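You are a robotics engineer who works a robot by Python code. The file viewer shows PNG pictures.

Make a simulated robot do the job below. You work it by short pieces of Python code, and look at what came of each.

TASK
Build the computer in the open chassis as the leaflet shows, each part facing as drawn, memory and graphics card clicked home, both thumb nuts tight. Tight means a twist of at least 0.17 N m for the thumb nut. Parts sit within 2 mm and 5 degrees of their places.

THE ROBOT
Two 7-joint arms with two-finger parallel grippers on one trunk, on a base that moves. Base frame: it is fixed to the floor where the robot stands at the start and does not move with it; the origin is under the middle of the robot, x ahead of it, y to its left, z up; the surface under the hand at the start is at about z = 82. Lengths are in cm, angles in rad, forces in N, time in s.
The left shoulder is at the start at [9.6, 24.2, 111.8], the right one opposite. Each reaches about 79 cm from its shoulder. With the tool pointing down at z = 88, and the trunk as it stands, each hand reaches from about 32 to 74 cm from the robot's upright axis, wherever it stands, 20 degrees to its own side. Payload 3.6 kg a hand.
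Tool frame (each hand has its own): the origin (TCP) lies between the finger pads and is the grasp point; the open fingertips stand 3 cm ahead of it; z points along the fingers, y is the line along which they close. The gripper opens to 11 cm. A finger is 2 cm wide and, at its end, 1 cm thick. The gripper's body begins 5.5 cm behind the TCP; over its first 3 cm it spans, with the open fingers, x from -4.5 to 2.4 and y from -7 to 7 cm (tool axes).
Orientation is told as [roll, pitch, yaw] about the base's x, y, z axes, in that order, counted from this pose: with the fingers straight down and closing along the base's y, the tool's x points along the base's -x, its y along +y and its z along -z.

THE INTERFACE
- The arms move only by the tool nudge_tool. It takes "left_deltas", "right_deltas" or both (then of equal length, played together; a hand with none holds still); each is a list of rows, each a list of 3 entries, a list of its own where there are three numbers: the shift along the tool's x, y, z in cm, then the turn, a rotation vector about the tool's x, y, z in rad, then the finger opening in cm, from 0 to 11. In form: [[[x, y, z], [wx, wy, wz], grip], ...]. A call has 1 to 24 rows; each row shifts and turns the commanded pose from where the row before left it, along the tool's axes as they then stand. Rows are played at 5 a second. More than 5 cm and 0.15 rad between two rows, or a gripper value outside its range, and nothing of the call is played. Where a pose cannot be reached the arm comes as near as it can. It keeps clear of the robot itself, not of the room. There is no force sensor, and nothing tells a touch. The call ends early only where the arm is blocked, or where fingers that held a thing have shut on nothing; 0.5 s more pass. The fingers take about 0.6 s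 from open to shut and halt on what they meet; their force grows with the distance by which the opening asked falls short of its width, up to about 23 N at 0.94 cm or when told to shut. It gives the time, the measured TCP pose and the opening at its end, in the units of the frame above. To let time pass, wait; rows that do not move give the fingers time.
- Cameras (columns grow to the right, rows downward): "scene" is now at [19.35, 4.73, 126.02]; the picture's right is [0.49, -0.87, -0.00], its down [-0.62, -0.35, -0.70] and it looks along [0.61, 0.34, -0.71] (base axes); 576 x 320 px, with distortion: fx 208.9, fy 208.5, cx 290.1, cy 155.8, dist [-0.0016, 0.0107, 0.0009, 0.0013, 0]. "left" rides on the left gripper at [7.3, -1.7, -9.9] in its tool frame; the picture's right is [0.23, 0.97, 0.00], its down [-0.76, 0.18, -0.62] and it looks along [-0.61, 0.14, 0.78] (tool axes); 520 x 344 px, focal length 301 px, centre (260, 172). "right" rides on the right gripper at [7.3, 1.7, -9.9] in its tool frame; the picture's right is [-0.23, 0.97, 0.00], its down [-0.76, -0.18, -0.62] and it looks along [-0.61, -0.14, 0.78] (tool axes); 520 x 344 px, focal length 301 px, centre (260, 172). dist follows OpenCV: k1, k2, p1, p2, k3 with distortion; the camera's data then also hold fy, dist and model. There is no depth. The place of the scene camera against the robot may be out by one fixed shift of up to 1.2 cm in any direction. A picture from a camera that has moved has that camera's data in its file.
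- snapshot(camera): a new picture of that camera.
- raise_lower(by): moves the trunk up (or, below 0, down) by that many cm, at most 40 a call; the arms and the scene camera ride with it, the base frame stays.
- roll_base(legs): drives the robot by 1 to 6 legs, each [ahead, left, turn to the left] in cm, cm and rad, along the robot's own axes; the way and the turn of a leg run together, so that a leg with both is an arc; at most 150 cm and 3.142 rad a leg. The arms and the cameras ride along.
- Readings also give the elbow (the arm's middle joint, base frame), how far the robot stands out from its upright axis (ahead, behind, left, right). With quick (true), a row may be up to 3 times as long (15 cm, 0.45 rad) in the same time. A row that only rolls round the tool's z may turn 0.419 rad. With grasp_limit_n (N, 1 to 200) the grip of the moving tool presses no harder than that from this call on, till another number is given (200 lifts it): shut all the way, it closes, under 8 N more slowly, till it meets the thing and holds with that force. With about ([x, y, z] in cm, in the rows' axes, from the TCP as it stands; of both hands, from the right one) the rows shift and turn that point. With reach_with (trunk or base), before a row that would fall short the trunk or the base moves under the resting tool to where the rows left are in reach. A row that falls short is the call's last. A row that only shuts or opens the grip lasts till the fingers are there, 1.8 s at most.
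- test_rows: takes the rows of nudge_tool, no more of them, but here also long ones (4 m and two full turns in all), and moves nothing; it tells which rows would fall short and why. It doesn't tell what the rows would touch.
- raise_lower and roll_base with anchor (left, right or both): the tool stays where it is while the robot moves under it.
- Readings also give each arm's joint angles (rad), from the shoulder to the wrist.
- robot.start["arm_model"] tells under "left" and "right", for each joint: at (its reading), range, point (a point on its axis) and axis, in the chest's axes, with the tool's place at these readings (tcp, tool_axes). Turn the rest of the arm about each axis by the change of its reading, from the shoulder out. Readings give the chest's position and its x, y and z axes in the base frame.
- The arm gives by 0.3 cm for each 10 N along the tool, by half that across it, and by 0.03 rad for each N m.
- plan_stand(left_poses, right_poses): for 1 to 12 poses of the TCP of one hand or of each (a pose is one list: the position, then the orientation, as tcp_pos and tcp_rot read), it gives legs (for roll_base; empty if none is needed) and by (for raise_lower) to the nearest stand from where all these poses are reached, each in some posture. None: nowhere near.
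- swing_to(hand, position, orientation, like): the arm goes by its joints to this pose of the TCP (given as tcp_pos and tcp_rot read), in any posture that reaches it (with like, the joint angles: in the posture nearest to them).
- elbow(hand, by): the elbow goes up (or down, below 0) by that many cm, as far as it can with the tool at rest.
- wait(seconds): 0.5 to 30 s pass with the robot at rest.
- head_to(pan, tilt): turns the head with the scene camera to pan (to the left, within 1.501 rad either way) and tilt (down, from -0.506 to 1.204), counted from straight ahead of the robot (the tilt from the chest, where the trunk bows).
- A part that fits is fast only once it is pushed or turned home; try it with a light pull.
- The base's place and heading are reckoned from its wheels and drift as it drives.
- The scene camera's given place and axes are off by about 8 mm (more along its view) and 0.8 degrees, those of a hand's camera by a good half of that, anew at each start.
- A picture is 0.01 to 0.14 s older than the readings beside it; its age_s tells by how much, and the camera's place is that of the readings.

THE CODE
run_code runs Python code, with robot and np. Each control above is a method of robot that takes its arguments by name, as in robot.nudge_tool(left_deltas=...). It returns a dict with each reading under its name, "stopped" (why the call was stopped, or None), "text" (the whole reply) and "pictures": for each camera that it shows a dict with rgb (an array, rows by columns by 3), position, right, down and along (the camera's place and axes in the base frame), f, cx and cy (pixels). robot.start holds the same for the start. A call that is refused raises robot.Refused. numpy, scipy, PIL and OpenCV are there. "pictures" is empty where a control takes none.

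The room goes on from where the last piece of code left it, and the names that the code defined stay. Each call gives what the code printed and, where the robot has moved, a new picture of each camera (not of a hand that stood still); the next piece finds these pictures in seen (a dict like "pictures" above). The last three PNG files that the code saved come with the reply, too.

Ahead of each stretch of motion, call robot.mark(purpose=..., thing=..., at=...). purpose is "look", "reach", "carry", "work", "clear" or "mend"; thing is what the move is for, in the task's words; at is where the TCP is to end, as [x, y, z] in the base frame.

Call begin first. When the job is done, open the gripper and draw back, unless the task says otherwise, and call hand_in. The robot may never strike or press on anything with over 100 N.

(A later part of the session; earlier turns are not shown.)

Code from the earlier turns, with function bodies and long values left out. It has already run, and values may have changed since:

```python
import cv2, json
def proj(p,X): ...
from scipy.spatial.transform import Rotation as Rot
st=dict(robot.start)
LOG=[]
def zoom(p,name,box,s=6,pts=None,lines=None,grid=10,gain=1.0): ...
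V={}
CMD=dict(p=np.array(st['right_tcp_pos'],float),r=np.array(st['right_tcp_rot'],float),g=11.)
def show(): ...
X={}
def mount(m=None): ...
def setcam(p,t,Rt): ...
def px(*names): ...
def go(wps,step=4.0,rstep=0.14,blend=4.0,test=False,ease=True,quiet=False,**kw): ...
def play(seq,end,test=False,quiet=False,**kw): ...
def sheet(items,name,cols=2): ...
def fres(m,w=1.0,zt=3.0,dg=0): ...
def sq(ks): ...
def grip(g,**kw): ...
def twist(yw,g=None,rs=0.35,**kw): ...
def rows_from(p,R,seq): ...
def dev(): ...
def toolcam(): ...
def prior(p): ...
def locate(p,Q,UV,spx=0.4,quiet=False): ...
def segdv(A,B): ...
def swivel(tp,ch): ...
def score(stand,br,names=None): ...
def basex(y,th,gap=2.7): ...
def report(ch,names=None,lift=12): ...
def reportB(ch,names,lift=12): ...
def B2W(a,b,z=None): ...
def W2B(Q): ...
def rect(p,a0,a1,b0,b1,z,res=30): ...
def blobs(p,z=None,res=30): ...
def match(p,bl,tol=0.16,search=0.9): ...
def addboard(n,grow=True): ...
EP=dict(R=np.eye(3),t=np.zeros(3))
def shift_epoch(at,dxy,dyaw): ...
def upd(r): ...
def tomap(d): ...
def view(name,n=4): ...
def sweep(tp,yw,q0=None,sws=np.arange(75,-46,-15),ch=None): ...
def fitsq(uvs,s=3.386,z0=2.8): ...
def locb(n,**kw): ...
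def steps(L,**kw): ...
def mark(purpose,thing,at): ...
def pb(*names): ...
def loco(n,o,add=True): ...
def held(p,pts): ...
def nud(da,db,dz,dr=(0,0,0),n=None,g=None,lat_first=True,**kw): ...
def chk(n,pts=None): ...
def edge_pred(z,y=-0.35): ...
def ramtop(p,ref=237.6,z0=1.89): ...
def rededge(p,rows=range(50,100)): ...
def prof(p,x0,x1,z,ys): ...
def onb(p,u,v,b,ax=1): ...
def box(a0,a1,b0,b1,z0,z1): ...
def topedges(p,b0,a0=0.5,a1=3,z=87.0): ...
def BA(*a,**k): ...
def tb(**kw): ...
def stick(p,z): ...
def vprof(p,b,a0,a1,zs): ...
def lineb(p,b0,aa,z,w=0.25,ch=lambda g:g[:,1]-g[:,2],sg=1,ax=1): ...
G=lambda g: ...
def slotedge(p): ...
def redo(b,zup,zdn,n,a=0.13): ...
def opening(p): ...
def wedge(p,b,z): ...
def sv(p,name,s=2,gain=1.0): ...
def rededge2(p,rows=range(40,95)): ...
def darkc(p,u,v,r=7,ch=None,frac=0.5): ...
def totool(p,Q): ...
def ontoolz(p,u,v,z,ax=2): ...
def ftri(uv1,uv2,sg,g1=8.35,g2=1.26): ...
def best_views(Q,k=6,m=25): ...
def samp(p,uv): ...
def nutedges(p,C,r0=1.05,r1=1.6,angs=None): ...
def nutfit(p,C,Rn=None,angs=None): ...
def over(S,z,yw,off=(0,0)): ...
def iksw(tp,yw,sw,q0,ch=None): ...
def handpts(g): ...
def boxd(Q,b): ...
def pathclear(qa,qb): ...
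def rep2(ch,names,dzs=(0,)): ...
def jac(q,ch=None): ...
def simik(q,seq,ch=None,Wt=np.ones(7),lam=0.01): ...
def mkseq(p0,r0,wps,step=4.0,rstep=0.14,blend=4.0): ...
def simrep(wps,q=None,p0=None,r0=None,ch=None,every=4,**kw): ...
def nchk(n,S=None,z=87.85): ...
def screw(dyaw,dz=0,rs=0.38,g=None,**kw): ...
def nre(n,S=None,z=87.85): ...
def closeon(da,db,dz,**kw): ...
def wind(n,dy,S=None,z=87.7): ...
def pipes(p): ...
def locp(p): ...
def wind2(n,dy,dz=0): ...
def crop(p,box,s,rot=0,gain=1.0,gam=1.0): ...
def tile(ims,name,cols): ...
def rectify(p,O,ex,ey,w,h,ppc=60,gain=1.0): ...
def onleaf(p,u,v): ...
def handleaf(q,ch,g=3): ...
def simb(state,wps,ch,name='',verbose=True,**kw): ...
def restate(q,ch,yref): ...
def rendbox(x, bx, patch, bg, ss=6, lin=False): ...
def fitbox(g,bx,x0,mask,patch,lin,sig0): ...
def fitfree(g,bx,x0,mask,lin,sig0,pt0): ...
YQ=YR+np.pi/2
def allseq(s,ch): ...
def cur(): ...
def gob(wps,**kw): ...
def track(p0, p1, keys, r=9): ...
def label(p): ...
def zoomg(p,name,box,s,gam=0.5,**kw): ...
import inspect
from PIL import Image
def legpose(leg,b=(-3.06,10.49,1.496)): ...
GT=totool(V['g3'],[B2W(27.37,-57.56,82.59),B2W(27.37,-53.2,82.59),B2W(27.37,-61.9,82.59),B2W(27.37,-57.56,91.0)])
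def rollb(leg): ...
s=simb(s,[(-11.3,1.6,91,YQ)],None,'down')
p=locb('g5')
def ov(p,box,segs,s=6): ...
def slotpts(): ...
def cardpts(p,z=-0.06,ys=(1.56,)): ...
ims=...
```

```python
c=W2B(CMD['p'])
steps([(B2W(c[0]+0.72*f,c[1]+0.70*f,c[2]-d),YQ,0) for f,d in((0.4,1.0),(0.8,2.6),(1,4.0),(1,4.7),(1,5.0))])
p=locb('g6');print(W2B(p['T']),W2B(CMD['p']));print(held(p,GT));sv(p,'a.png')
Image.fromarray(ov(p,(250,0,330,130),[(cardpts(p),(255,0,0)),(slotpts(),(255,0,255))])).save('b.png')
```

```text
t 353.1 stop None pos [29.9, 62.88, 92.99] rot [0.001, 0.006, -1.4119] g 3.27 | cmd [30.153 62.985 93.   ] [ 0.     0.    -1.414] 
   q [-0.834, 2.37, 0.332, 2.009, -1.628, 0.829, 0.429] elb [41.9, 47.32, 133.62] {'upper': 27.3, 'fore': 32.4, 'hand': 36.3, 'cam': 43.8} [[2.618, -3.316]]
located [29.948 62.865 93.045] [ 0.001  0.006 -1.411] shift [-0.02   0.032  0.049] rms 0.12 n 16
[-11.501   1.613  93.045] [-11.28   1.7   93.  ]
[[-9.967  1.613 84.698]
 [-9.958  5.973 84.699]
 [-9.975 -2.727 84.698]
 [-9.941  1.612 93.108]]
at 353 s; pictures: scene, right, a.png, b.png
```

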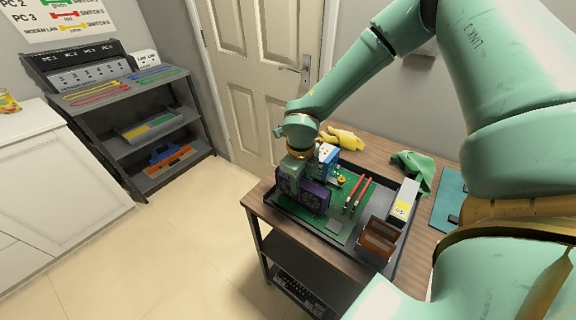

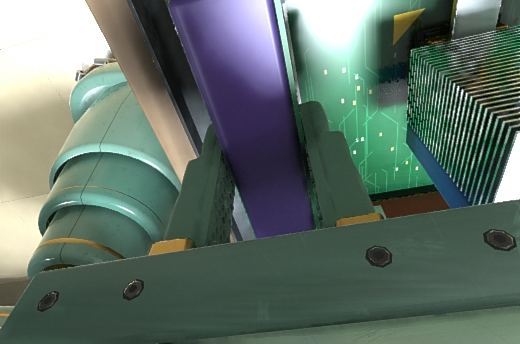

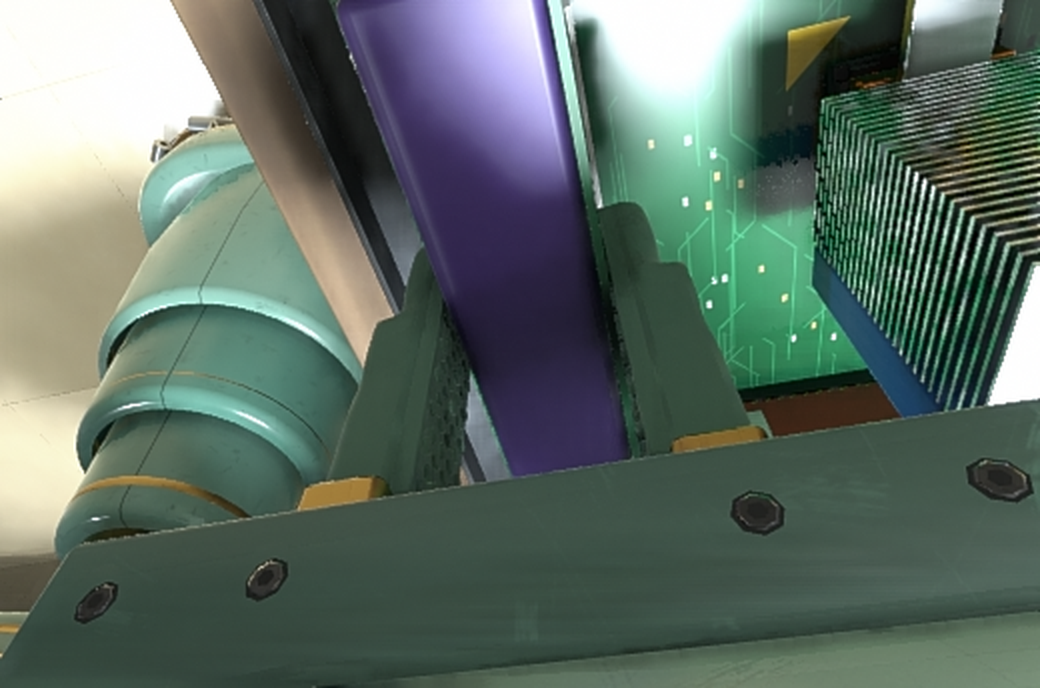

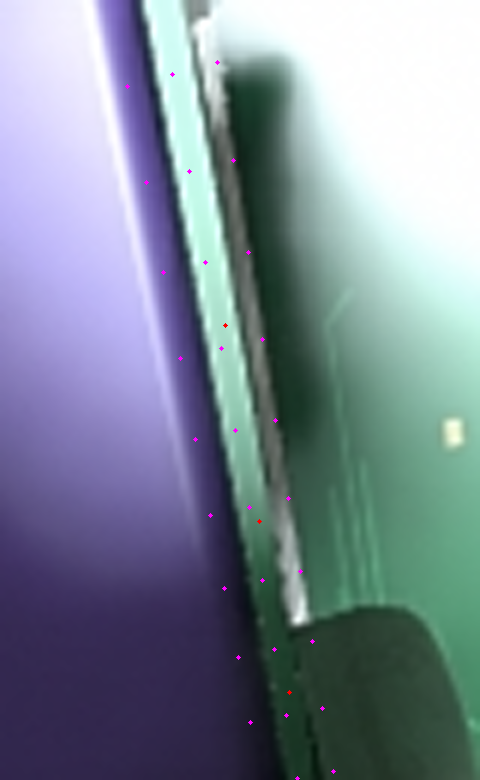

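```python
nud(0.08,-0.03,-0.85,n=3)
p=locb('g7');print(W2B(p['T']),W2B(CMD['p']));print(held(p,GT))
Image.fromarray(np.hstack([ov(V[n],(250,0,330,130),[(cardpts(V[n]),(255,0,0)),(slotpts(),(255,0,255))]) for n in('g6','g7')])).save('a.png')
Image.fromarray(np.hstack([ov(V[n],(160,0,220,50),[],8) for n in('g6','g7')])).save('b.png')
```

```text
t 354.0 stop None pos [30.11, 62.79, 92.3] rot [0.003, 0.007, -1.4139] g 3.27 | cmd [30.237 62.968 92.15 ] [ 0.     0.    -1.414] 
   q [-0.859, 2.375, 0.333, 2.0, -1.642, 0.81, 0.45] elb [41.93, 47.7, 133.16] {'upper': 27.2, 'fore': 32.3, 'hand': 36.3, 'cam': 43.8} [[2.618, -3.316]]
located [29.979 62.882 92.349] [ 0.002  0.007 -1.413] shift [-0.092  0.037  0.014] rms 0.08 n 15
[-11.468   1.626  92.349] [-11.2    1.67  92.15]
[[-9.925  1.634 84.003]
 [-9.908  5.994 84.01 ]
 [-9.942 -2.706 83.997]
 [-9.908  1.621 92.413]]
at 354 s; pictures: scene, right, a.png, b.png
```

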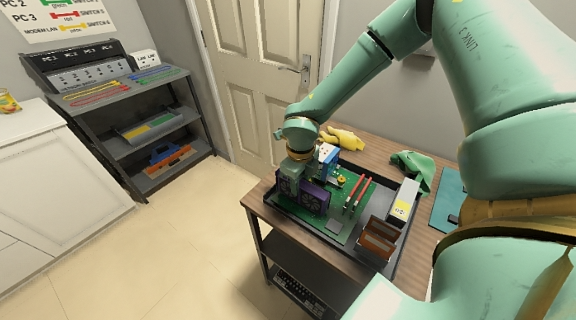

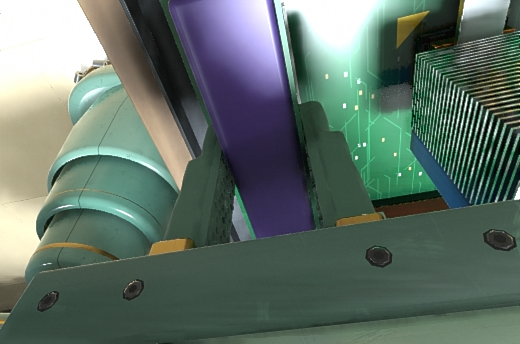

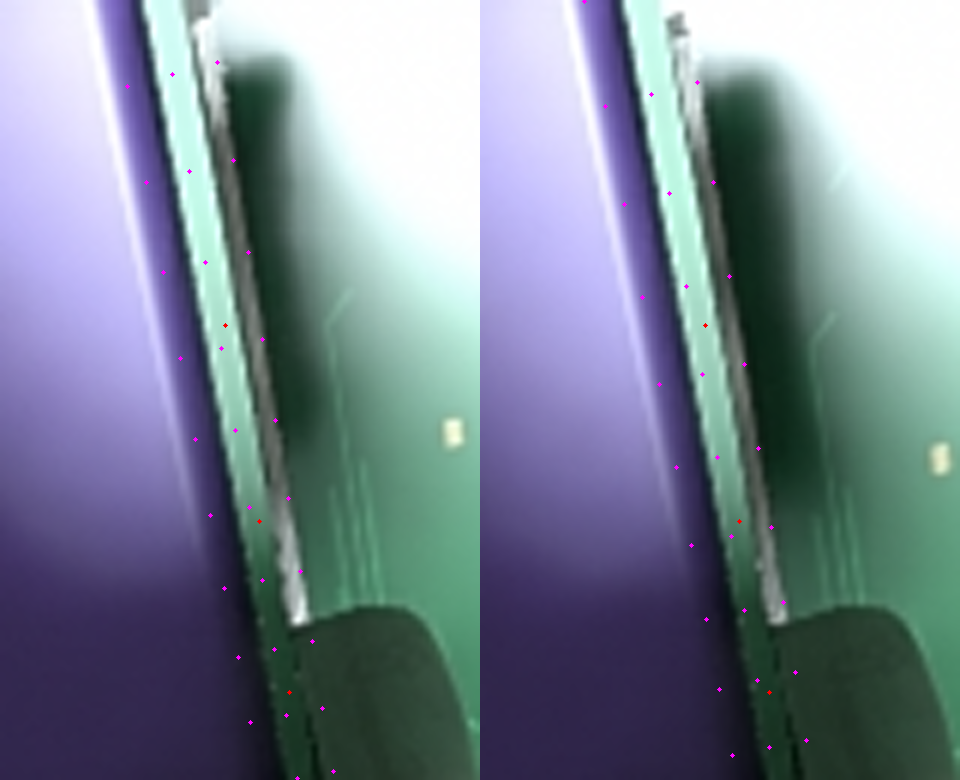

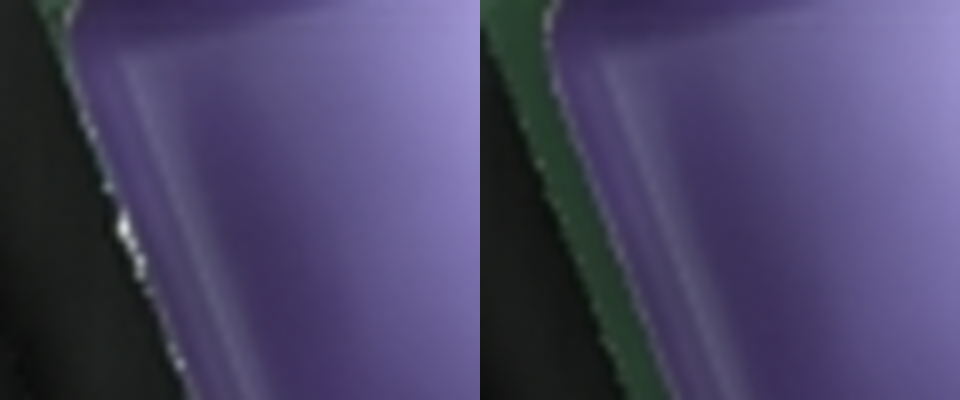

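```python
mark('work','graphics card',B2W(-11.45,1.6,91.9))
def gchk(n,ref='g6'):
    p=locb(n);print('T',W2B(p['T']),'cmd',W2B(CMD['p']),'lag %.2f'%(p['T'][2]-CMD['p'][2]));print(held(p,GT)[:3])
    Image.fromarray(np.hstack([ov(V[k],(250,0,330,130),[(cardpts(V[k]),(255,0,0)),(slotpts(),(255,0,255))]) for k in(ref,n)])).save('a.png')
    Image.fromarray(np.hstack([ov(V[k],(160,0,220,50),[],8) for k in(ref,n)])).save('b.png')
nud(0.0,-0.04,-0.35,n=2);gchk('g8')
```

```text
t 354.9 stop None pos [30.2, 62.84, 91.99] rot [0.002, 0.005, -1.4149] g 3.27 | cmd [30.243 62.929 91.8  ] [ 0.     0.    -1.414] 
   q [-0.869, 2.377, 0.332, 1.998, -1.648, 0.803, 0.456] elb [41.87, 47.59, 133.24] {'upper': 27.2, 'fore': 32.2, 'hand': 36.2, 'cam': 43.7} [[2.618, -3.316]]
located [30.024 62.857 92.007] [ 0.002  0.006 -1.412] shift [-0.143  0.025  0.036] rms 0.41 n 17
T [-11.427   1.593  92.007] cmd [-11.2    1.63  91.8 ] lag 0.21
[[-9.891  1.592 83.661]
 [-9.878  5.952 83.661]
 [-9.903 -2.748 83.66 ]]
at 355 s; pictures: scene, right, a.png, b.png
```

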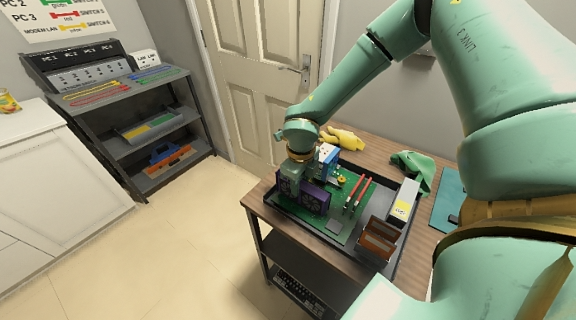

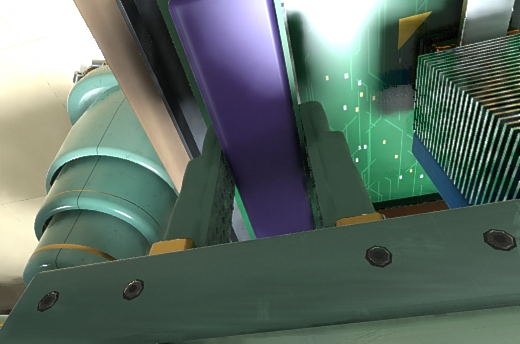

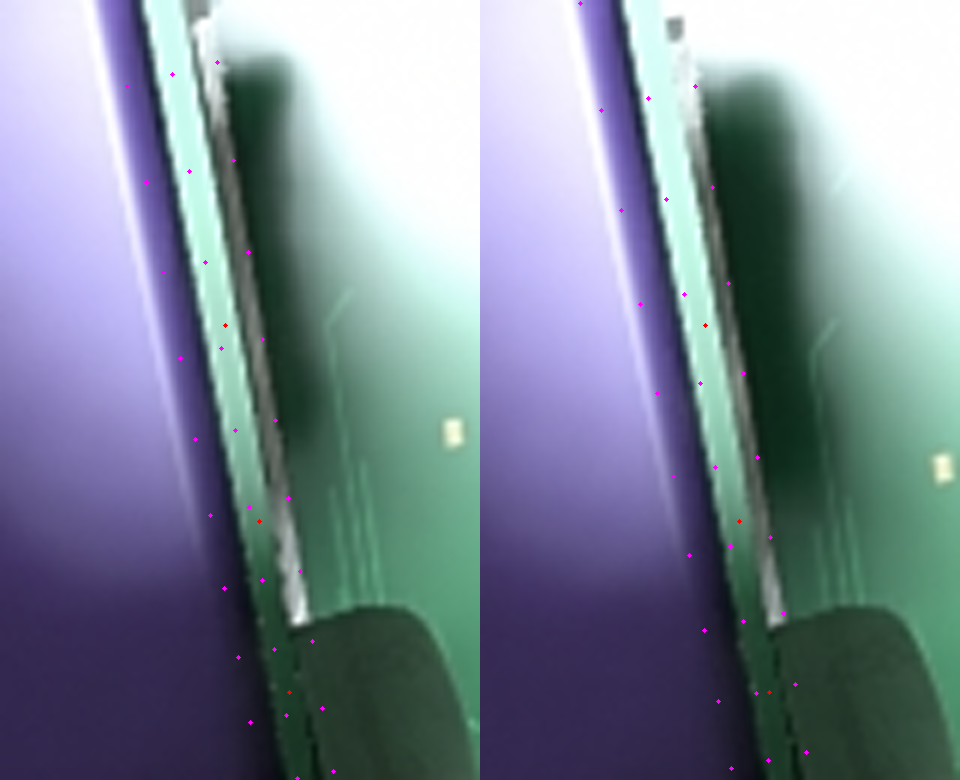

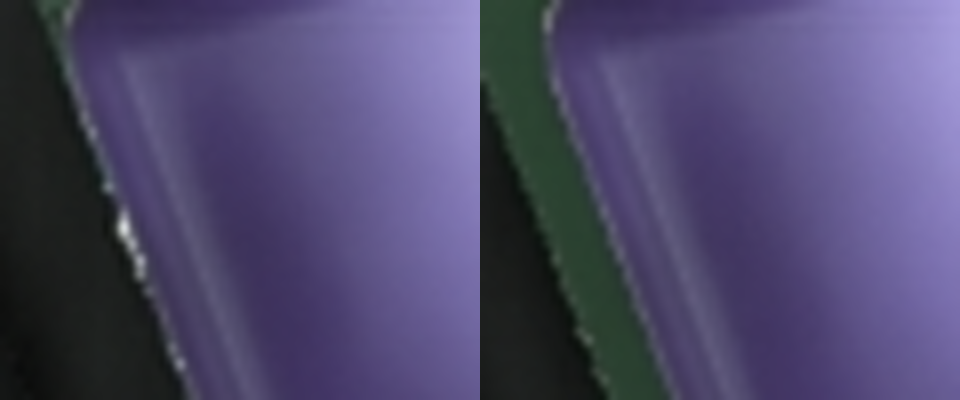

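```python
nud(0.0,0.0,-0.55,n=3);gchk('g9')
```

```text
t 355.8 stop None pos [30.2, 62.85, 91.98] rot [0.002, 0.005, -1.4149] g 3.27 | cmd [30.243 62.929 91.25 ] [ 0.     0.    -1.414] 
   q [-0.874, 2.381, 0.337, 1.99, -1.642, 0.805, 0.45] elb [41.48, 47.71, 132.78] {'upper': 27.1, 'fore': 32.1, 'hand': 36.2, 'cam': 43.7} [[2.618, -3.491]]
located [30.022 62.859 92.007] [ 0.002  0.006 -1.412] shift [-0.144  0.021  0.042] rms 0.39 n 17
T [-11.429   1.596  92.007] cmd [-11.2    1.63  91.25] lag 0.76
[[-9.893  1.595 83.661]
 [-9.879  5.954 83.661]
 [-9.906 -2.745 83.66 ]]
at 356 s; pictures: scene, a.png, b.png
```

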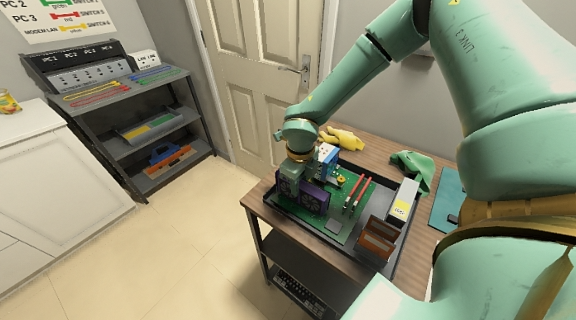

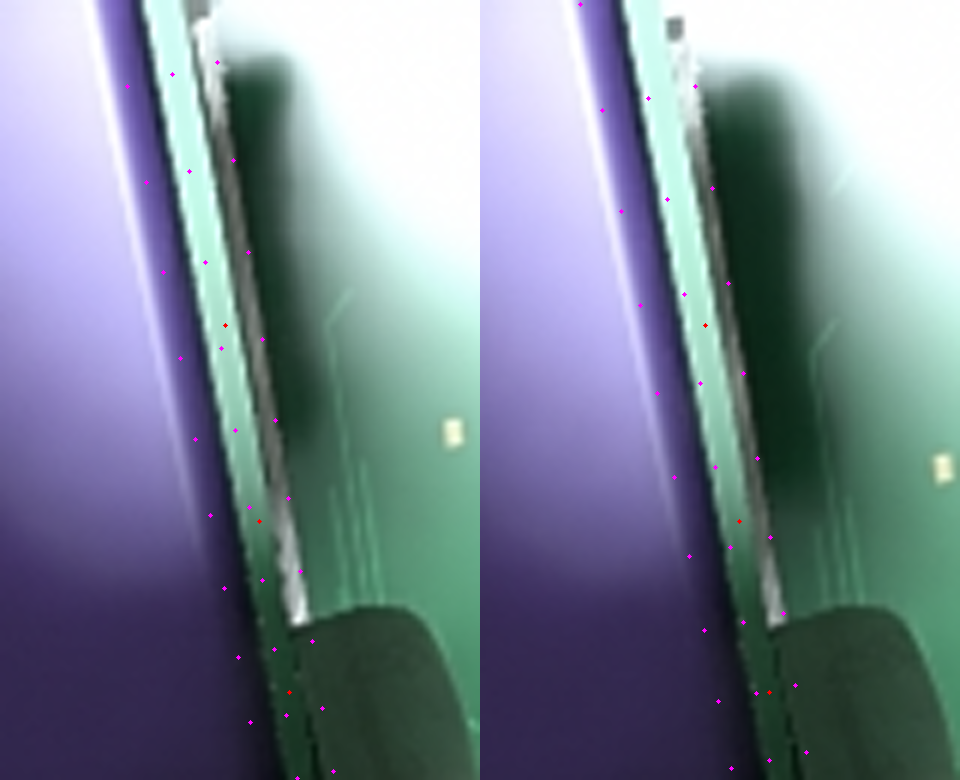

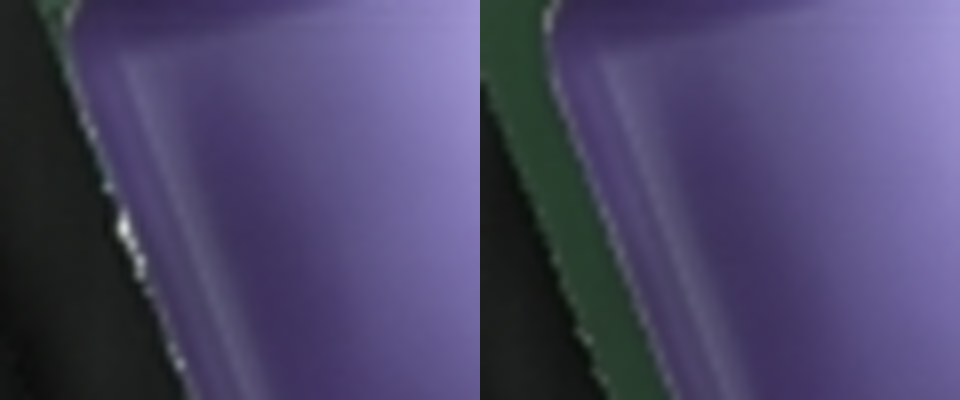

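```python
nud(0.0,0.0,-0.45,n=3);gchk('g10')
```

```text
t 356.7 stop None pos [30.12, 62.76, 91.94] rot [0.0, 0.009, -1.4159] g 3.27 | cmd [30.243 62.929 90.8  ] [ 0.     0.    -1.414] 
   q [-0.878, 2.377, 0.337, 1.988, -1.642, 0.799, 0.45] elb [41.53, 47.69, 132.87] {'upper': 27.1, 'fore': 32.0, 'hand': 36.4, 'cam': 43.8} [[2.618, -3.491]]
located [30.033 62.871 91.949] [-0.     0.009 -1.415] shift [-0.015  0.033 -0.036] rms 0.15 n 16
T [-11.416   1.606  91.949] cmd [-11.2    1.63  90.8 ] lag 1.15
[[-9.897  1.63  83.599]
 [-9.874  5.99  83.615]
 [-9.919 -2.709 83.583]]
at 357 s; pictures: scene, a.png, b.png
```

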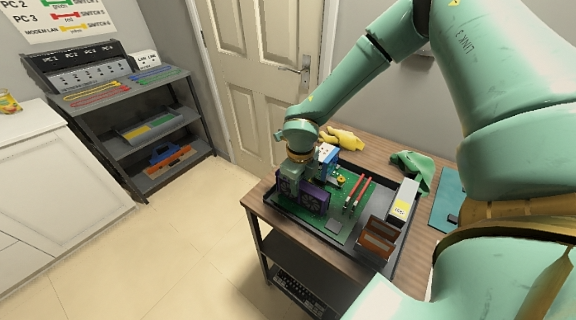

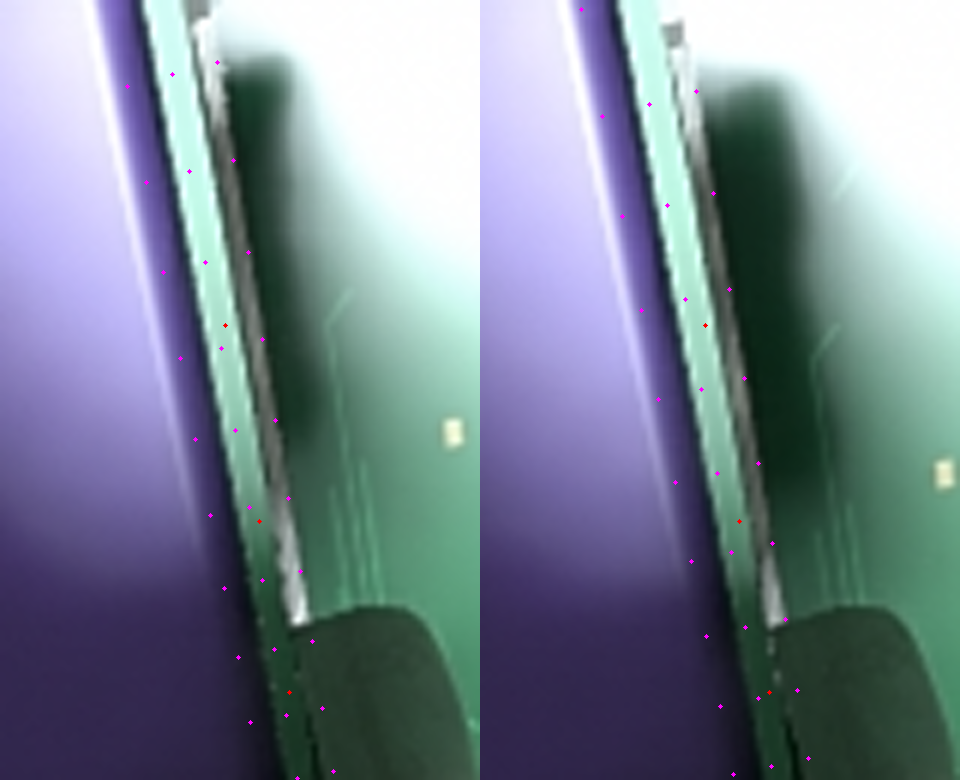

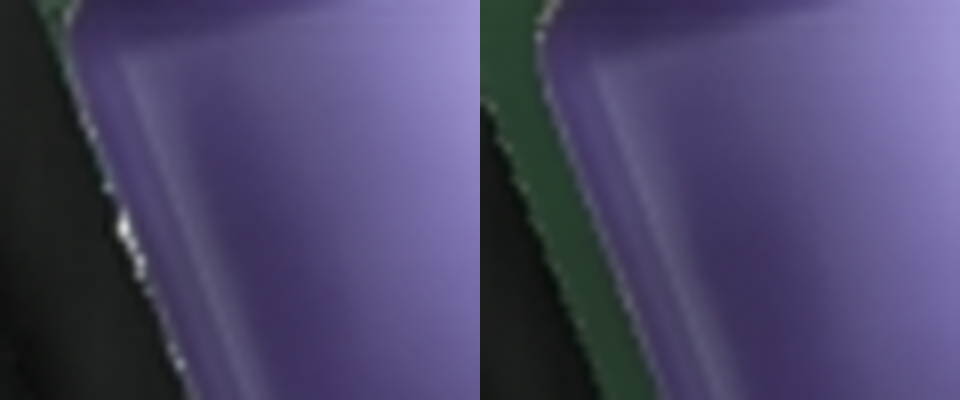

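```python
nud(0,0,1.15,n=2,quiet=True);p=locb('g11');print(W2B(p['T']))
nud(0,0,0.6,n=4,grasp_limit_n=5);gchk('g12','g11')
```

```text
located [30.031 62.876 91.917] [-0.     0.009 -1.414] shift [-0.014  0.034 -0.05 ] rms 0.11 n 16
[-11.418   1.611  91.917]
t 358.4 stop None pos [29.86, 62.82, 92.68] rot [0.005, 0.011, -1.4159] g 3.28 | cmd [30.243 62.929 92.55 ] [ 0.     0.    -1.414] 
   q [-0.845, 2.377, 0.326, 2.014, -1.649, 0.81, 0.463] elb [41.85, 47.39, 133.15] {'upper': 27.2, 'fore': 32.4, 'hand': 36.2, 'cam': 43.6} [[2.618, -3.316]]
located [29.938 62.804 92.694] [ 0.005  0.011 -1.415] shift [ 0.018 -0.026  0.043] rms 0.1 n 15
T [-11.521   1.554  92.694] cmd [-11.2    1.63  92.55] lag 0.14
[[-9.953  1.59  84.353]
 [-9.927  5.95  84.375]
 [-9.978 -2.75  84.331]]
at 358 s; pictures: scene, right, a.png, b.png
```

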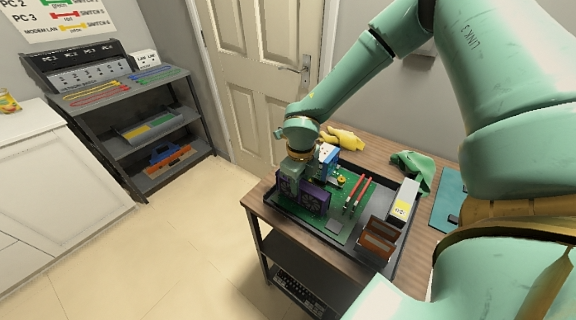

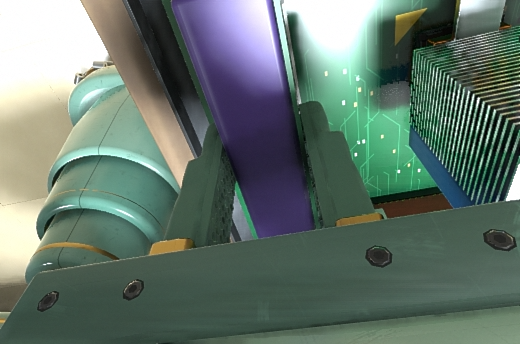

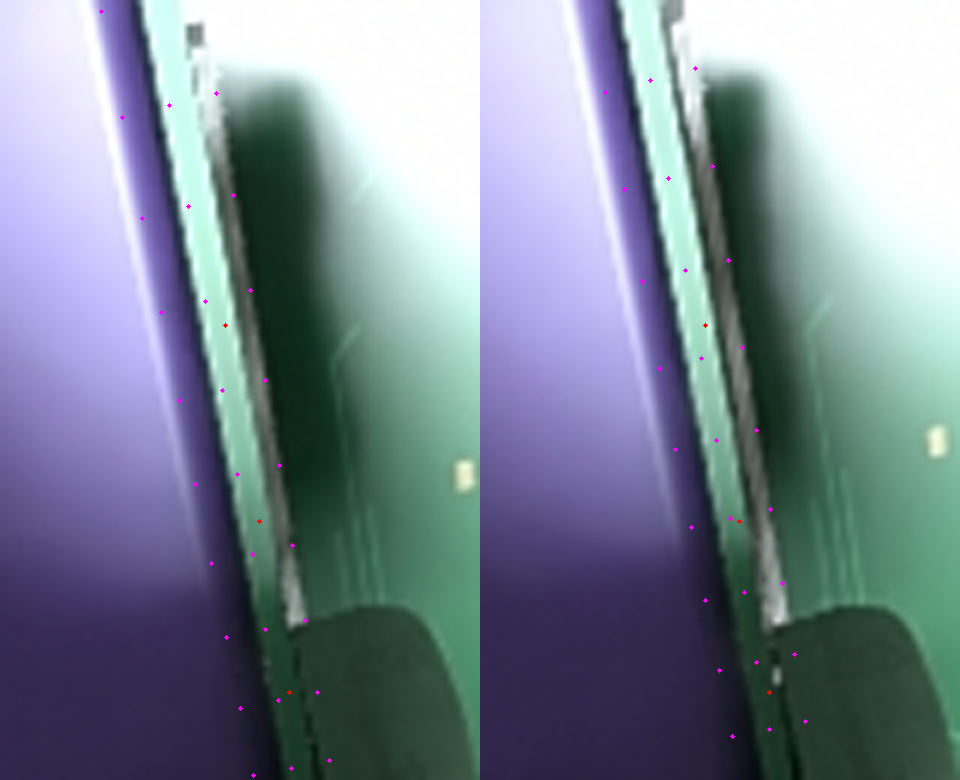

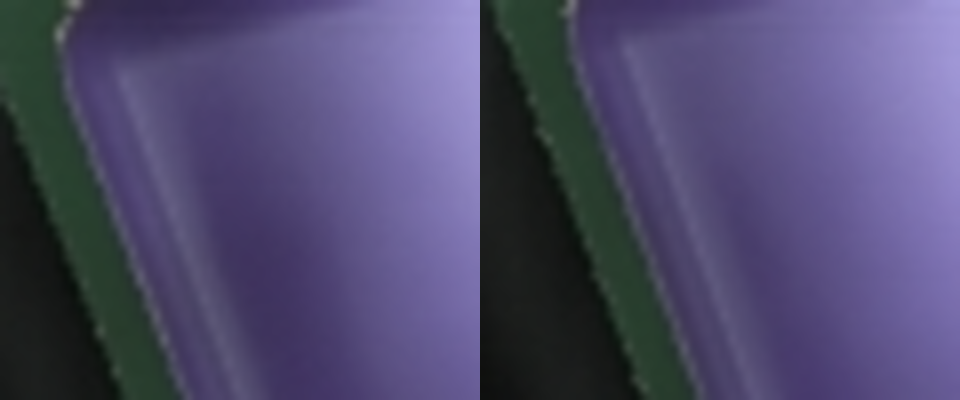

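```python
from scipy.ndimage import map_coordinates,gaussian_filter1d
def edge_u(p,v,u0,sgn,fn,w=6):
    im=fn(np.asarray(p['rgb'],float));us=np.arange(u0-w,u0+w,0.1)
    pr=map_coordinates(im,[np.full(len(us),v),us],order=3);g=sgn*gaussian_filter1d(pr,7,order=1);return us[g.argmax()]
def cardedges(n):
    p=V[n];out=[]
    for (a,b,sg,w) in(((172,20),(208,110),1,8),((273,10),(294,105),-1,5)):
        vs=np.arange(a[1],b[1],3);us=[edge_u(p,v,a[0]+(b[0]-a[0])*(v-a[1])/(b[1]-a[1])+(3 if sg>0 else 0),sg,lambda I:I[...,2]-I[...,1],w) for v in vs]
        c=np.polyfit(vs,us,1);out.append(c)
    return out
for n in('g3','g6','g7','g8','g9','g10','g11','g12'):
    c=cardedges(n);p=V[n];ys=[[ontoolz(p,np.polyval(k,v),v,0.0)[1] for v in(20,105)] for k in c];ys=np.array(ys);w=ys[1]-ys[0]
    print(n,[np.polyval(k,[20,105]).round(2) for k in c],ys.round(3).tolist(),w.round(3),'T',W2B(p['T']))
Image.fromarray(np.vstack([np.hstack([ov(V[k],(150,0,330,130),[],3) for k in ks]) for ks in(('g6','g9'),('g11','g12'))])).save('a.png')
```

```text
g3 [array([172.66, 205.04]), array([276.63, 292.22])] [[-1.516, -1.523], [1.452, 1.443]] [2.968 2.966] T [ 25.81  -57.562  90.933]
g6 [array([172.71, 205.22]), array([275.77, 292.39])] [[-1.515, -1.517], [1.427, 1.448]] [2.942 2.966] T [-11.501   1.613  93.045]
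g7 [array([172.42, 204.8 ]), array([275.86, 292.36])] [[-1.523, -1.531], [1.43, 1.447]] [2.953 2.979] T [-11.468   1.626  92.349]
g8 [array([172.42, 204.76]), array([275.72, 292.37])] [[-1.523, -1.533], [1.426, 1.448]] [2.948 2.981] T [-11.427   1.593  92.007]
g9 [array([172.42, 204.78]), array([275.77, 292.36])] [[-1.523, -1.532], [1.427, 1.447]] [2.95 2.98] T [-11.429   1.596  92.007]
g10 [array([171.12, 203.75]), array([275.16, 291.85])] [[-1.56, -1.567], [1.41, 1.43]] [2.97  2.997] T [-11.416   1.606  91.949]
g11 [array([171.28, 203.83]), array([275.44, 292.23])] [[-1.555, -1.564], [1.418, 1.443]] [2.973 3.007] T [-11.418   1.611  91.917]
g12 [array([175.96, 207.83]), array([275.18, 292.01])] [[-1.422, -1.428], [1.41, 1.436]] [2.832 2.864] T [-11.521   1.554  92.694]
at 358 s; pictures: a.png
```

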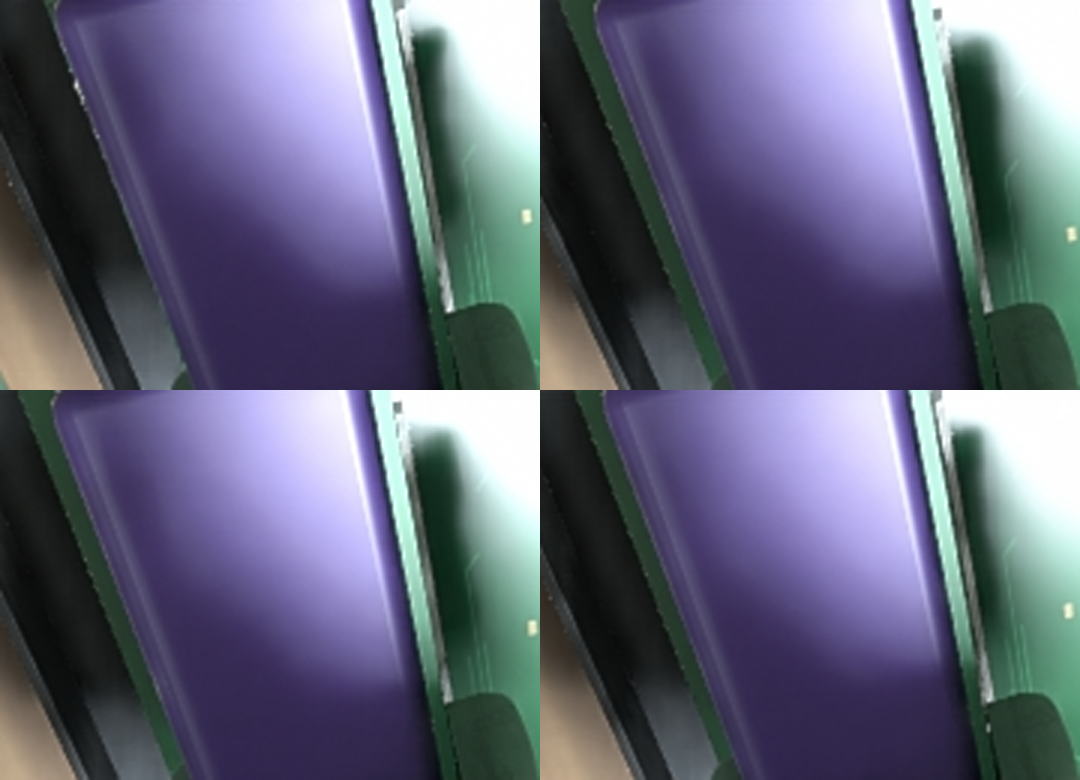

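```python
for k,p in V.items():
    if 'T' in p and 'cmd' in p:
        t=W2B(p['T'])
        if -14<t[1]<-7 and t[2]<92: print(k,t.round(2),'cmd',W2B(p['cmd'][0]).round(2),'lag %.2f'%(t[2]-p['cmd'][0][2]))
print([(l['time'],round(l['right_tcp_pos'][2],2),l['right_gripper_width']) for l in LOG if -14<W2B(l['right_tcp_pos'])[1]<-7 and l['right_tcp_pos'][2]<92])
```

```text
v20 [  0.03 -10.99  91.69] cmd [  0.15 -10.92  91.6 ] lag 0.09
v21 [  0.05 -10.91  89.9 ] cmd [  0.25 -10.89  89.7 ] lag 0.20
v22 [  0.04 -10.94  89.52] cmd [  0.31 -10.95  89.  ] lag 0.52
v23 [ -0.01 -10.87  89.09] cmd [  0.31 -10.95  88.65] lag 0.44
v24 [  0.2  -10.87  88.83] cmd [  0.31 -10.95  88.1 ] lag 0.73
v25 [  0.09 -10.97  88.38] cmd [  0.31 -10.95  87.7 ] lag 0.68
v26 [  0.2  -10.97  88.95] cmd [  0.21 -10.95  89.2 ] lag -0.25
v30 [  0.31 -13.16  91.26] cmd [  0.24 -13.12  91.3 ] lag -0.04
v31 [  0.01 -13.07  90.82] cmd [  0.05 -13.1   90.9 ] lag -0.08
v32 [  0.05 -13.17  90.06] cmd [  0.13 -13.17  89.9 ] lag 0.16
v33 [  0.04 -13.07  89.47] cmd [  0.17 -13.14  89.  ] lag 0.47
v34 [  0.02 -13.09  88.49] cmd [  0.17 -13.14  87.85] lag 0.64
v35 [ -0.04 -13.09  88.53] cmd [  0.14 -13.18  88.65] lag -0.12
v36 [  0.06 -13.12  88.66] cmd [  0.14 -13.2   88.87] lag -0.21
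v37 [ -0.09 -13.11  88.5 ] cmd [  0.14 -13.23  88.12] lag 0.38
v38 [  0.02 -13.16  88.08] cmd [  0.14 -13.23  87.62] lag 0.46
v39 [  0.02 -13.16  87.88] cmd [  0.14 -13.21  87.07] lag 0.81
v40 [  0.15 -13.12  88.51] cmd [  0.08 -13.17  88.78] lag -0.27
v48 [  0.07 -10.63  91.36] cmd [  0.18 -10.56  91.3 ] lag 0.06
v49 [  0.04 -10.51  89.  ] cmd [  0.18 -10.51  89.05] lag -0.05
v50 [  0.02 -10.92  89.08] cmd [  0.18 -10.94  89.05] lag 0.03
v51 [  0.1  -10.98  89.41] cmd [  0.18 -10.96  89.8 ] lag -0.39
v52 [  0.07 -10.98  90.24] cmd [  0.18 -10.96  90.3 ] lag -0.06
v53 [  0.08 -10.98  90.08] cmd [  0.18 -10.96  89.9 ] lag 0.18
v54 [  0.04 -10.94  89.46] cmd [  0.18 -10.95  88.95] lag 0.51
v55 [  0.03 -10.9   89.16] cmd [  0.18 -11.    88.6 ] lag 0.56
v56 [  0.05 -10.96  89.32] cmd [  0.2 -11.   89.5] lag -0.18
v57 [  0.04 -10.97  89.2 ] cmd [  0.2 -11.   88.7] lag 0.50
v58 [  0.02 -10.95  88.8 ] cmd [  0.2 -11.   88.2] lag 0.60
v59 [  0.02 -11.04  90.04] cmd [  0.12 -10.96  90.  ] lag 0.04
v60 [  0.01 -11.02  88.9 ] cmd [  0.19 -10.97  88.65] lag 0.25
v61 [  0.01 -11.    88.88] cmd [  0.21 -10.88  88.63] lag 0.25
v62 [  0.02 -10.99  88.88] cmd [  0.21 -10.86  88.8 ] lag 0.08
v63 [  0.01 -10.99  88.88] cmd [  0.07 -10.88  88.9 ] lag -0.02
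v64 [  0.02 -10.91  89.24] cmd [  0.12 -10.89  89.35] lag -0.11
v65 [  0.01 -10.87  88.92] cmd [  0.12 -10.91  88.65] lag 0.27
w0 [  0.01 -10.88  88.91] cmd [  0.12 -10.99  88.6 ] lag 0.31
w1 [  0.01 -10.89  88.91] cmd [  0.12 -11.03  88.56] lag 0.35
w2 [  0.01 -10.9   88.87] cmd [  0.12 -11.06  88.53] lag 0.34
w3 [  0.01 -10.91  88.82] cmd [  0.12 -11.11  88.28] lag 0.54
w4 [  0.01 -10.93  88.81] cmd [  0.12 -11.26  88.34] lag 0.47
w5 [  0.02 -10.94  88.82] cmd [  0.12 -11.26  88.59] lag 0.23
w6 [  0.02 -10.99  88.9 ] cmd [  0.13 -10.98  88.6 ] lag 0.30
w8 [  0.02 -10.94  88.93] cmd [  0.13 -10.94  88.62] lag 0.31
w9 [ -0.04 -10.93  88.38] cmd [  0.13 -10.95  87.77] lag 0.61
x0 [ 0.02 -9.31 87.77] cmd [ 0.12 -9.2  87.75] lag 0.02
x1 [ 0.07 -9.31 89.35] cmd [ 0.12 -9.2  89.45] lag -0.10
x2 [ 0.01 -9.34 89.67] cmd [ 0.12 -9.2  89.72] lag -0.05
x3 [ -0.02 -11.09  91.63] cmd [  0.07 -10.93  91.6 ] lag 0.03
x4 [ -0.02 -11.09  91.63] cmd [  0.07 -10.93  91.6 ] lag 0.03
x5 [ -0.1  -10.96  90.81] cmd [  0.07 -10.8   90.7 ] lag 0.11
x6 [ -0.11 -10.94  90.23] cmd [  0.12 -10.82  89.8 ] lag 0.43
x7 [ -0.13 -10.9   90.1 ] cmd [  0.12 -10.82  89.45] lag 0.65
x8 [ -0.03 -10.91  89.69] cmd [  0.12 -10.85  89.1 ] lag 0.59
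x9 [  0.01 -10.94  89.49] cmd [  0.12 -10.85  89.65] lag -0.16
x10 [  0.05 -10.83  90.07] cmd [  0.12 -10.85  90.15] lag -0.08
x11 [  0.08 -12.09  90.8 ] cmd [  0.12 -12.    90.8 ] lag 0.00
x12 [  0.04 -12.06  90.42] cmd [  0.12 -12.    89.9 ] lag 0.52
x13 [  0.03 -12.07  90.4 ] cmd [  0.12 -12.1   89.1 ] lag 1.30
x14 [  0.05 -12.11  90.41] cmd [  0.12 -12.2   90.05] lag 0.36
[(66.2, 91.67, 0.61), (67.2, 89.83, 0.61), (68.0, 89.38, 0.61), (68.6, 89.1, 0.61), (69.2, 88.87, 0.61), (69.7, 88.45, 0.61), (70.9, 89.0, 0.68), (72.1, 89.27, 2.29), (83.0, 91.23, 0.61), (83.6, 90.73, 0.61), (84.5, 90.02, 0.61), (85.3, 89.45, 0.61), (86.3, 88.49, 0.65), (87.0, 88.51, 0.6), (87.6, 88.66, 0.6), (88.4, 88.54, 0.6), (89.0, 88.0, 0.6), (89.7, 87.93, 0.61), (91.2, 88.47, 0.65), (92.6, 88.74, 1.25), (93.6, 91.67, 1.25), (113.1, 91.39, 1.45), (114.1, 89.02, 1.45), (115.3, 89.04, 0.64), (116.0, 89.16, 0.63), (117.1, 89.41, 0.58), (118.0, 90.25, 0.58), (119.6, 90.15, 0.58), (120.5, 89.42, 0.63), (121.2, 89.19, 0.62), (122.1, 89.3, 0.61), (123.0, 89.21, 0.61), (123.9, 88.75, 0.64), (125.6, 90.05, 0.62), (127.0, 88.88, 0.62), (127.5, 88.87, 0.62), (127.9, 88.87, 0.62), (128.5, 88.87, 0.62), (129.2, 89.29, 0.62), (130.1, 88.7, 0.62), (130.5, 88.7, 0.62), (130.8, 88.7, 0.62), (131.2, 88.66, 0.62), (131.8, 88.85, 0.62), (132.4, 88.84, 0.62), (132.8, 88.84, 0.62), (134.3, 88.87, 0.62), (135.8, 88.89, 0.62), (136.6, 88.34, 0.63), (138.7, 87.78, 0.61), (140.9, 89.33, 1.41), (141.7, 89.6, 0.59), (143.3, 91.57, 0.59), (144.1, 90.69, 0.59), (144.8, 90.17, 0.59), (145.3, 90.12, 0.59), (145.9, 89.72, 0.59), (146.5, 89.51, 0.68), (147.5, 90.02, 0.68), (149.0, 90.77, 1.26), (149.6, 90.46, 1.26), (150.2, 90.43, 1.3), (150.8, 90.44, 1.3)]
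at 358 s; pictures: none, as the robot has not moved
```

```python
def cardz(n):
    c=cardedges(n);p=V[n];ys=np.array([[ontoolz(p,np.polyval(k,v),v,0.0)[1] for v in(20,105)] for k in c]);w=ys[1]-ys[0]
    sl=10.0*(np.array([2.95,2.978])/w-1);print(n,'slip',sl.round(2),'yR',ys[1].round(3),'tab z %.2f'%(held(p,GT)[1][2]-sl.mean()))
nud(0.05,0,0.45,n=3);gchk('g13','g12')
for n in('g6','g7','g8','g9','g10','g11','g12','g13'):cardz(n)
```

```text
t 359.3 stop None pos [29.98, 62.69, 93.15] rot [-0.001, 0.008, -1.4169] g 3.29 | cmd [30.292 62.937 93.   ] [ 0.     0.    -1.414] 
   q [-0.833, 2.372, 0.328, 2.016, -1.635, 0.822, 0.445] elb [41.96, 47.19, 133.92] {'upper': 27.2, 'fore': 32.4, 'hand': 36.2, 'cam': 43.7} [[2.618, -3.316]]
located [29.904 62.832 93.101] [-0.     0.009 -1.415] shift [-0.079  0.072 -0.015] rms 0.13 n 16
T [-11.55    1.587  93.101] cmd [-11.15   1.63  93.  ] lag 0.10
[[-10.029   1.61   84.751]
 [-10.003   5.97   84.767]
 [-10.056  -2.73   84.736]]
g6 slip [0.03 0.04] yR [1.427 1.448] tab z 84.66
g7 slip [-0.01 -0.  ] yR [1.43  1.447] tab z 84.02
g8 slip [ 0.01 -0.01] yR [1.426 1.448] tab z 83.66
g9 slip [-0.   -0.01] yR [1.427 1.447] tab z 83.66
g10 slip [-0.07 -0.07] yR [1.41 1.43] tab z 83.68
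g11 slip [-0.08 -0.1 ] yR [1.418 1.443] tab z 83.67
g12 slip [0.42 0.4 ] yR [1.41  1.436] tab z 83.97
g13 slip [0.42 0.43] yR [1.418 1.441] tab z 84.34
at 359 s; pictures: scene, right, a.png, b.png
```

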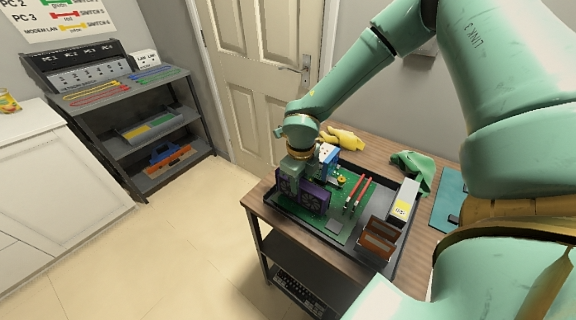

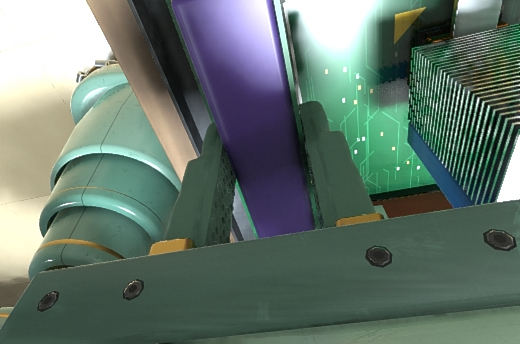

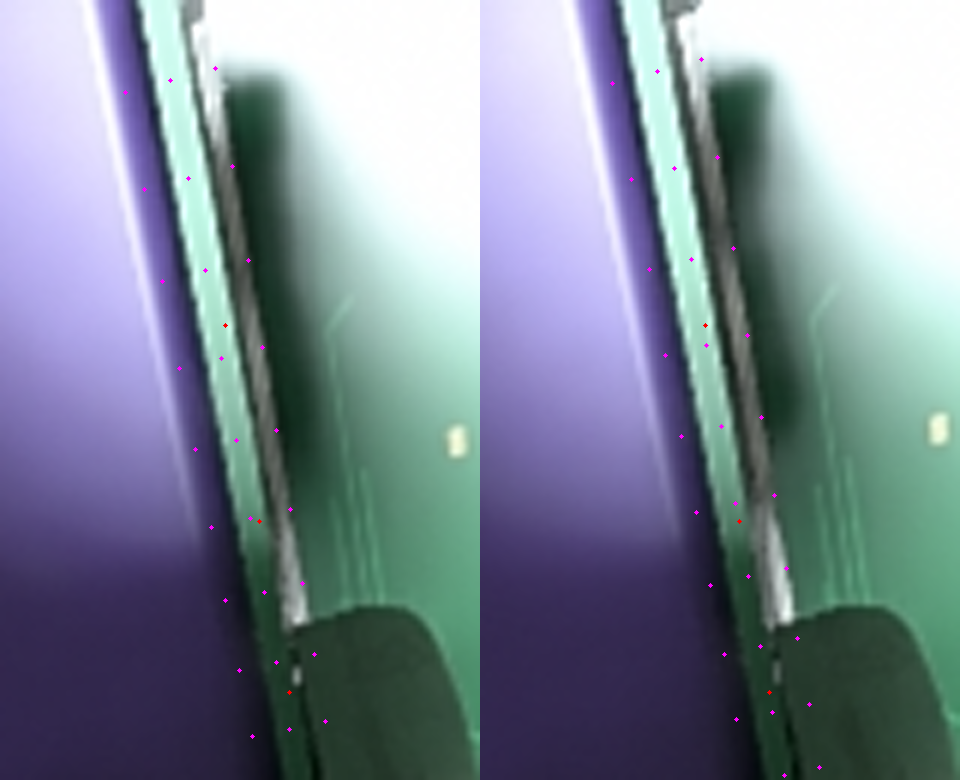

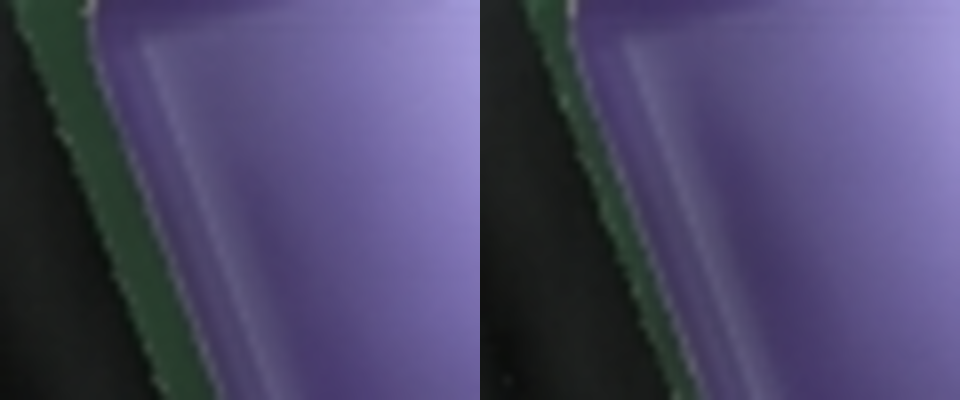

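```python
print({k:W2B(v).round(2).tolist() for k,v in X.items() if not k[0] in 'b' and not k[1:].isdigit()})
```

```text
{'cpu_g': [13.82, -63.5, 83.04], 'cpu_1': [12.87, -60.22, 83.04], 'cpu_2': [16.11, -59.29, 83.03], 'cpu_3': [17.08, -62.54, 83.04], 'matBR': [31.26, -75.41, 82.61], 'tabBR': [36.61, -82.33, 81.67], 'matBL': [31.17, -31.58, 82.61], 'gpu_fr': [24.28, -66.14, 90.73], 'gpu_br': [27.21, -66.28, 90.73], 'gpu_fl': [24.37, -51.13, 90.73], 'd2_bl': [10.92, -65.12, 92.47], 'd2_br': [10.96, -72.05, 92.48], 'd1_bl': [6.17, -65.14, 92.47], 'h2_a': [9.62, -64.38, 82.61], 'h2_b': [11.6, -64.39, 82.61], 'h2_c': [11.59, -64.4, 85.02], 'h1_b': [6.89, -64.39, 82.61], 'h1_c': [6.9, -64.38, 85.04], 'nutA': [9.15, -33.76, 84.74], 'nutB': [15.87, -45.49, 84.74], 'holeR': [24.42, -46.76, 83.74], 'holeL': [24.41, -34.37, 83.74], 'ram1_f': [17.76, -56.07, 86.14], 'ram2_f': [17.77, -51.61, 86.14], 'ram1_w': [6.91, -56.06, 86.14], 'ram2_w': [6.93, -51.58, 86.14], 'cool_a': [23.6, -40.57, 93.79], 'cool_b': [23.58, -38.97, 93.79], 'cool_c': [25.19, -40.56, 93.79], 'cool_d': [25.19, -38.96, 93.79], 'psu_br': [18.98, -42.73, 90.63], 'psu_bl': [19.05, -38.74, 90.62], 'psu_fl': [4.05, -38.31, 90.62], 'ch_BR': [10.04, -27.45, 86.14], 'rh1_a': [4.23, -55.19, 82.61], 'rh1_b': [18.6, -55.21, 82.61], 'rh1_c': [18.62, -55.2, 84.49], 'rh1_d': [4.18, -55.18, 84.49], 'pad_FR': [-1.52, -1.57, 83.84], 'pad_BR': [1.75, -1.6, 83.84], 'sk_BR': [2.42, -2.23, 83.42], 'sk_FR': [-2.19, -2.21, 83.42], 'ram2_n': [5.02, -51.53, 86.14], 'ram1_n': [5.02, -56.04, 86.14], 's1_key': [-0.46, -10.95, 84.04], 's2_key': [-0.47, -13.14, 84.04], 's1_far': [7.06, -10.97, 85.14], 's2_far': [7.05, -13.18, 85.14], 's1_near': [-6.89, -10.86, 85.14], 'studR': [0.16, -6.13, 86.64], 'studL': [0.16, 6.26, 86.64], 's2_near':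 [-6.9, -13.29, 85.14], 'cool_fl': [20.34, -37.76, 93.62], 'cool_fr': [20.45, -43.24, 93.63], 'stoR': [0.11, -6.14, 84.99], 'stoL': [0.13, 6.23, 84.99], 'pb_fl': [-6.43, -21.12, 85.04], 'pb_fr': [-6.49, -25.85, 84.99], 'pb_bl': [9.3, -21.03, 85.05], 'pb_ifr': [-6.17, -25.57, 82.53], 'pb_ofl': [-6.44, -21.06, 82.57], 'rh1_e': [18.6, -56.98, 82.6], 'rh1_f': [18.62, -56.91, 84.49], 'matc': [31.39, -75.34, 82.59]}
at 359 s; pictures: none, as the robot has not moved
```

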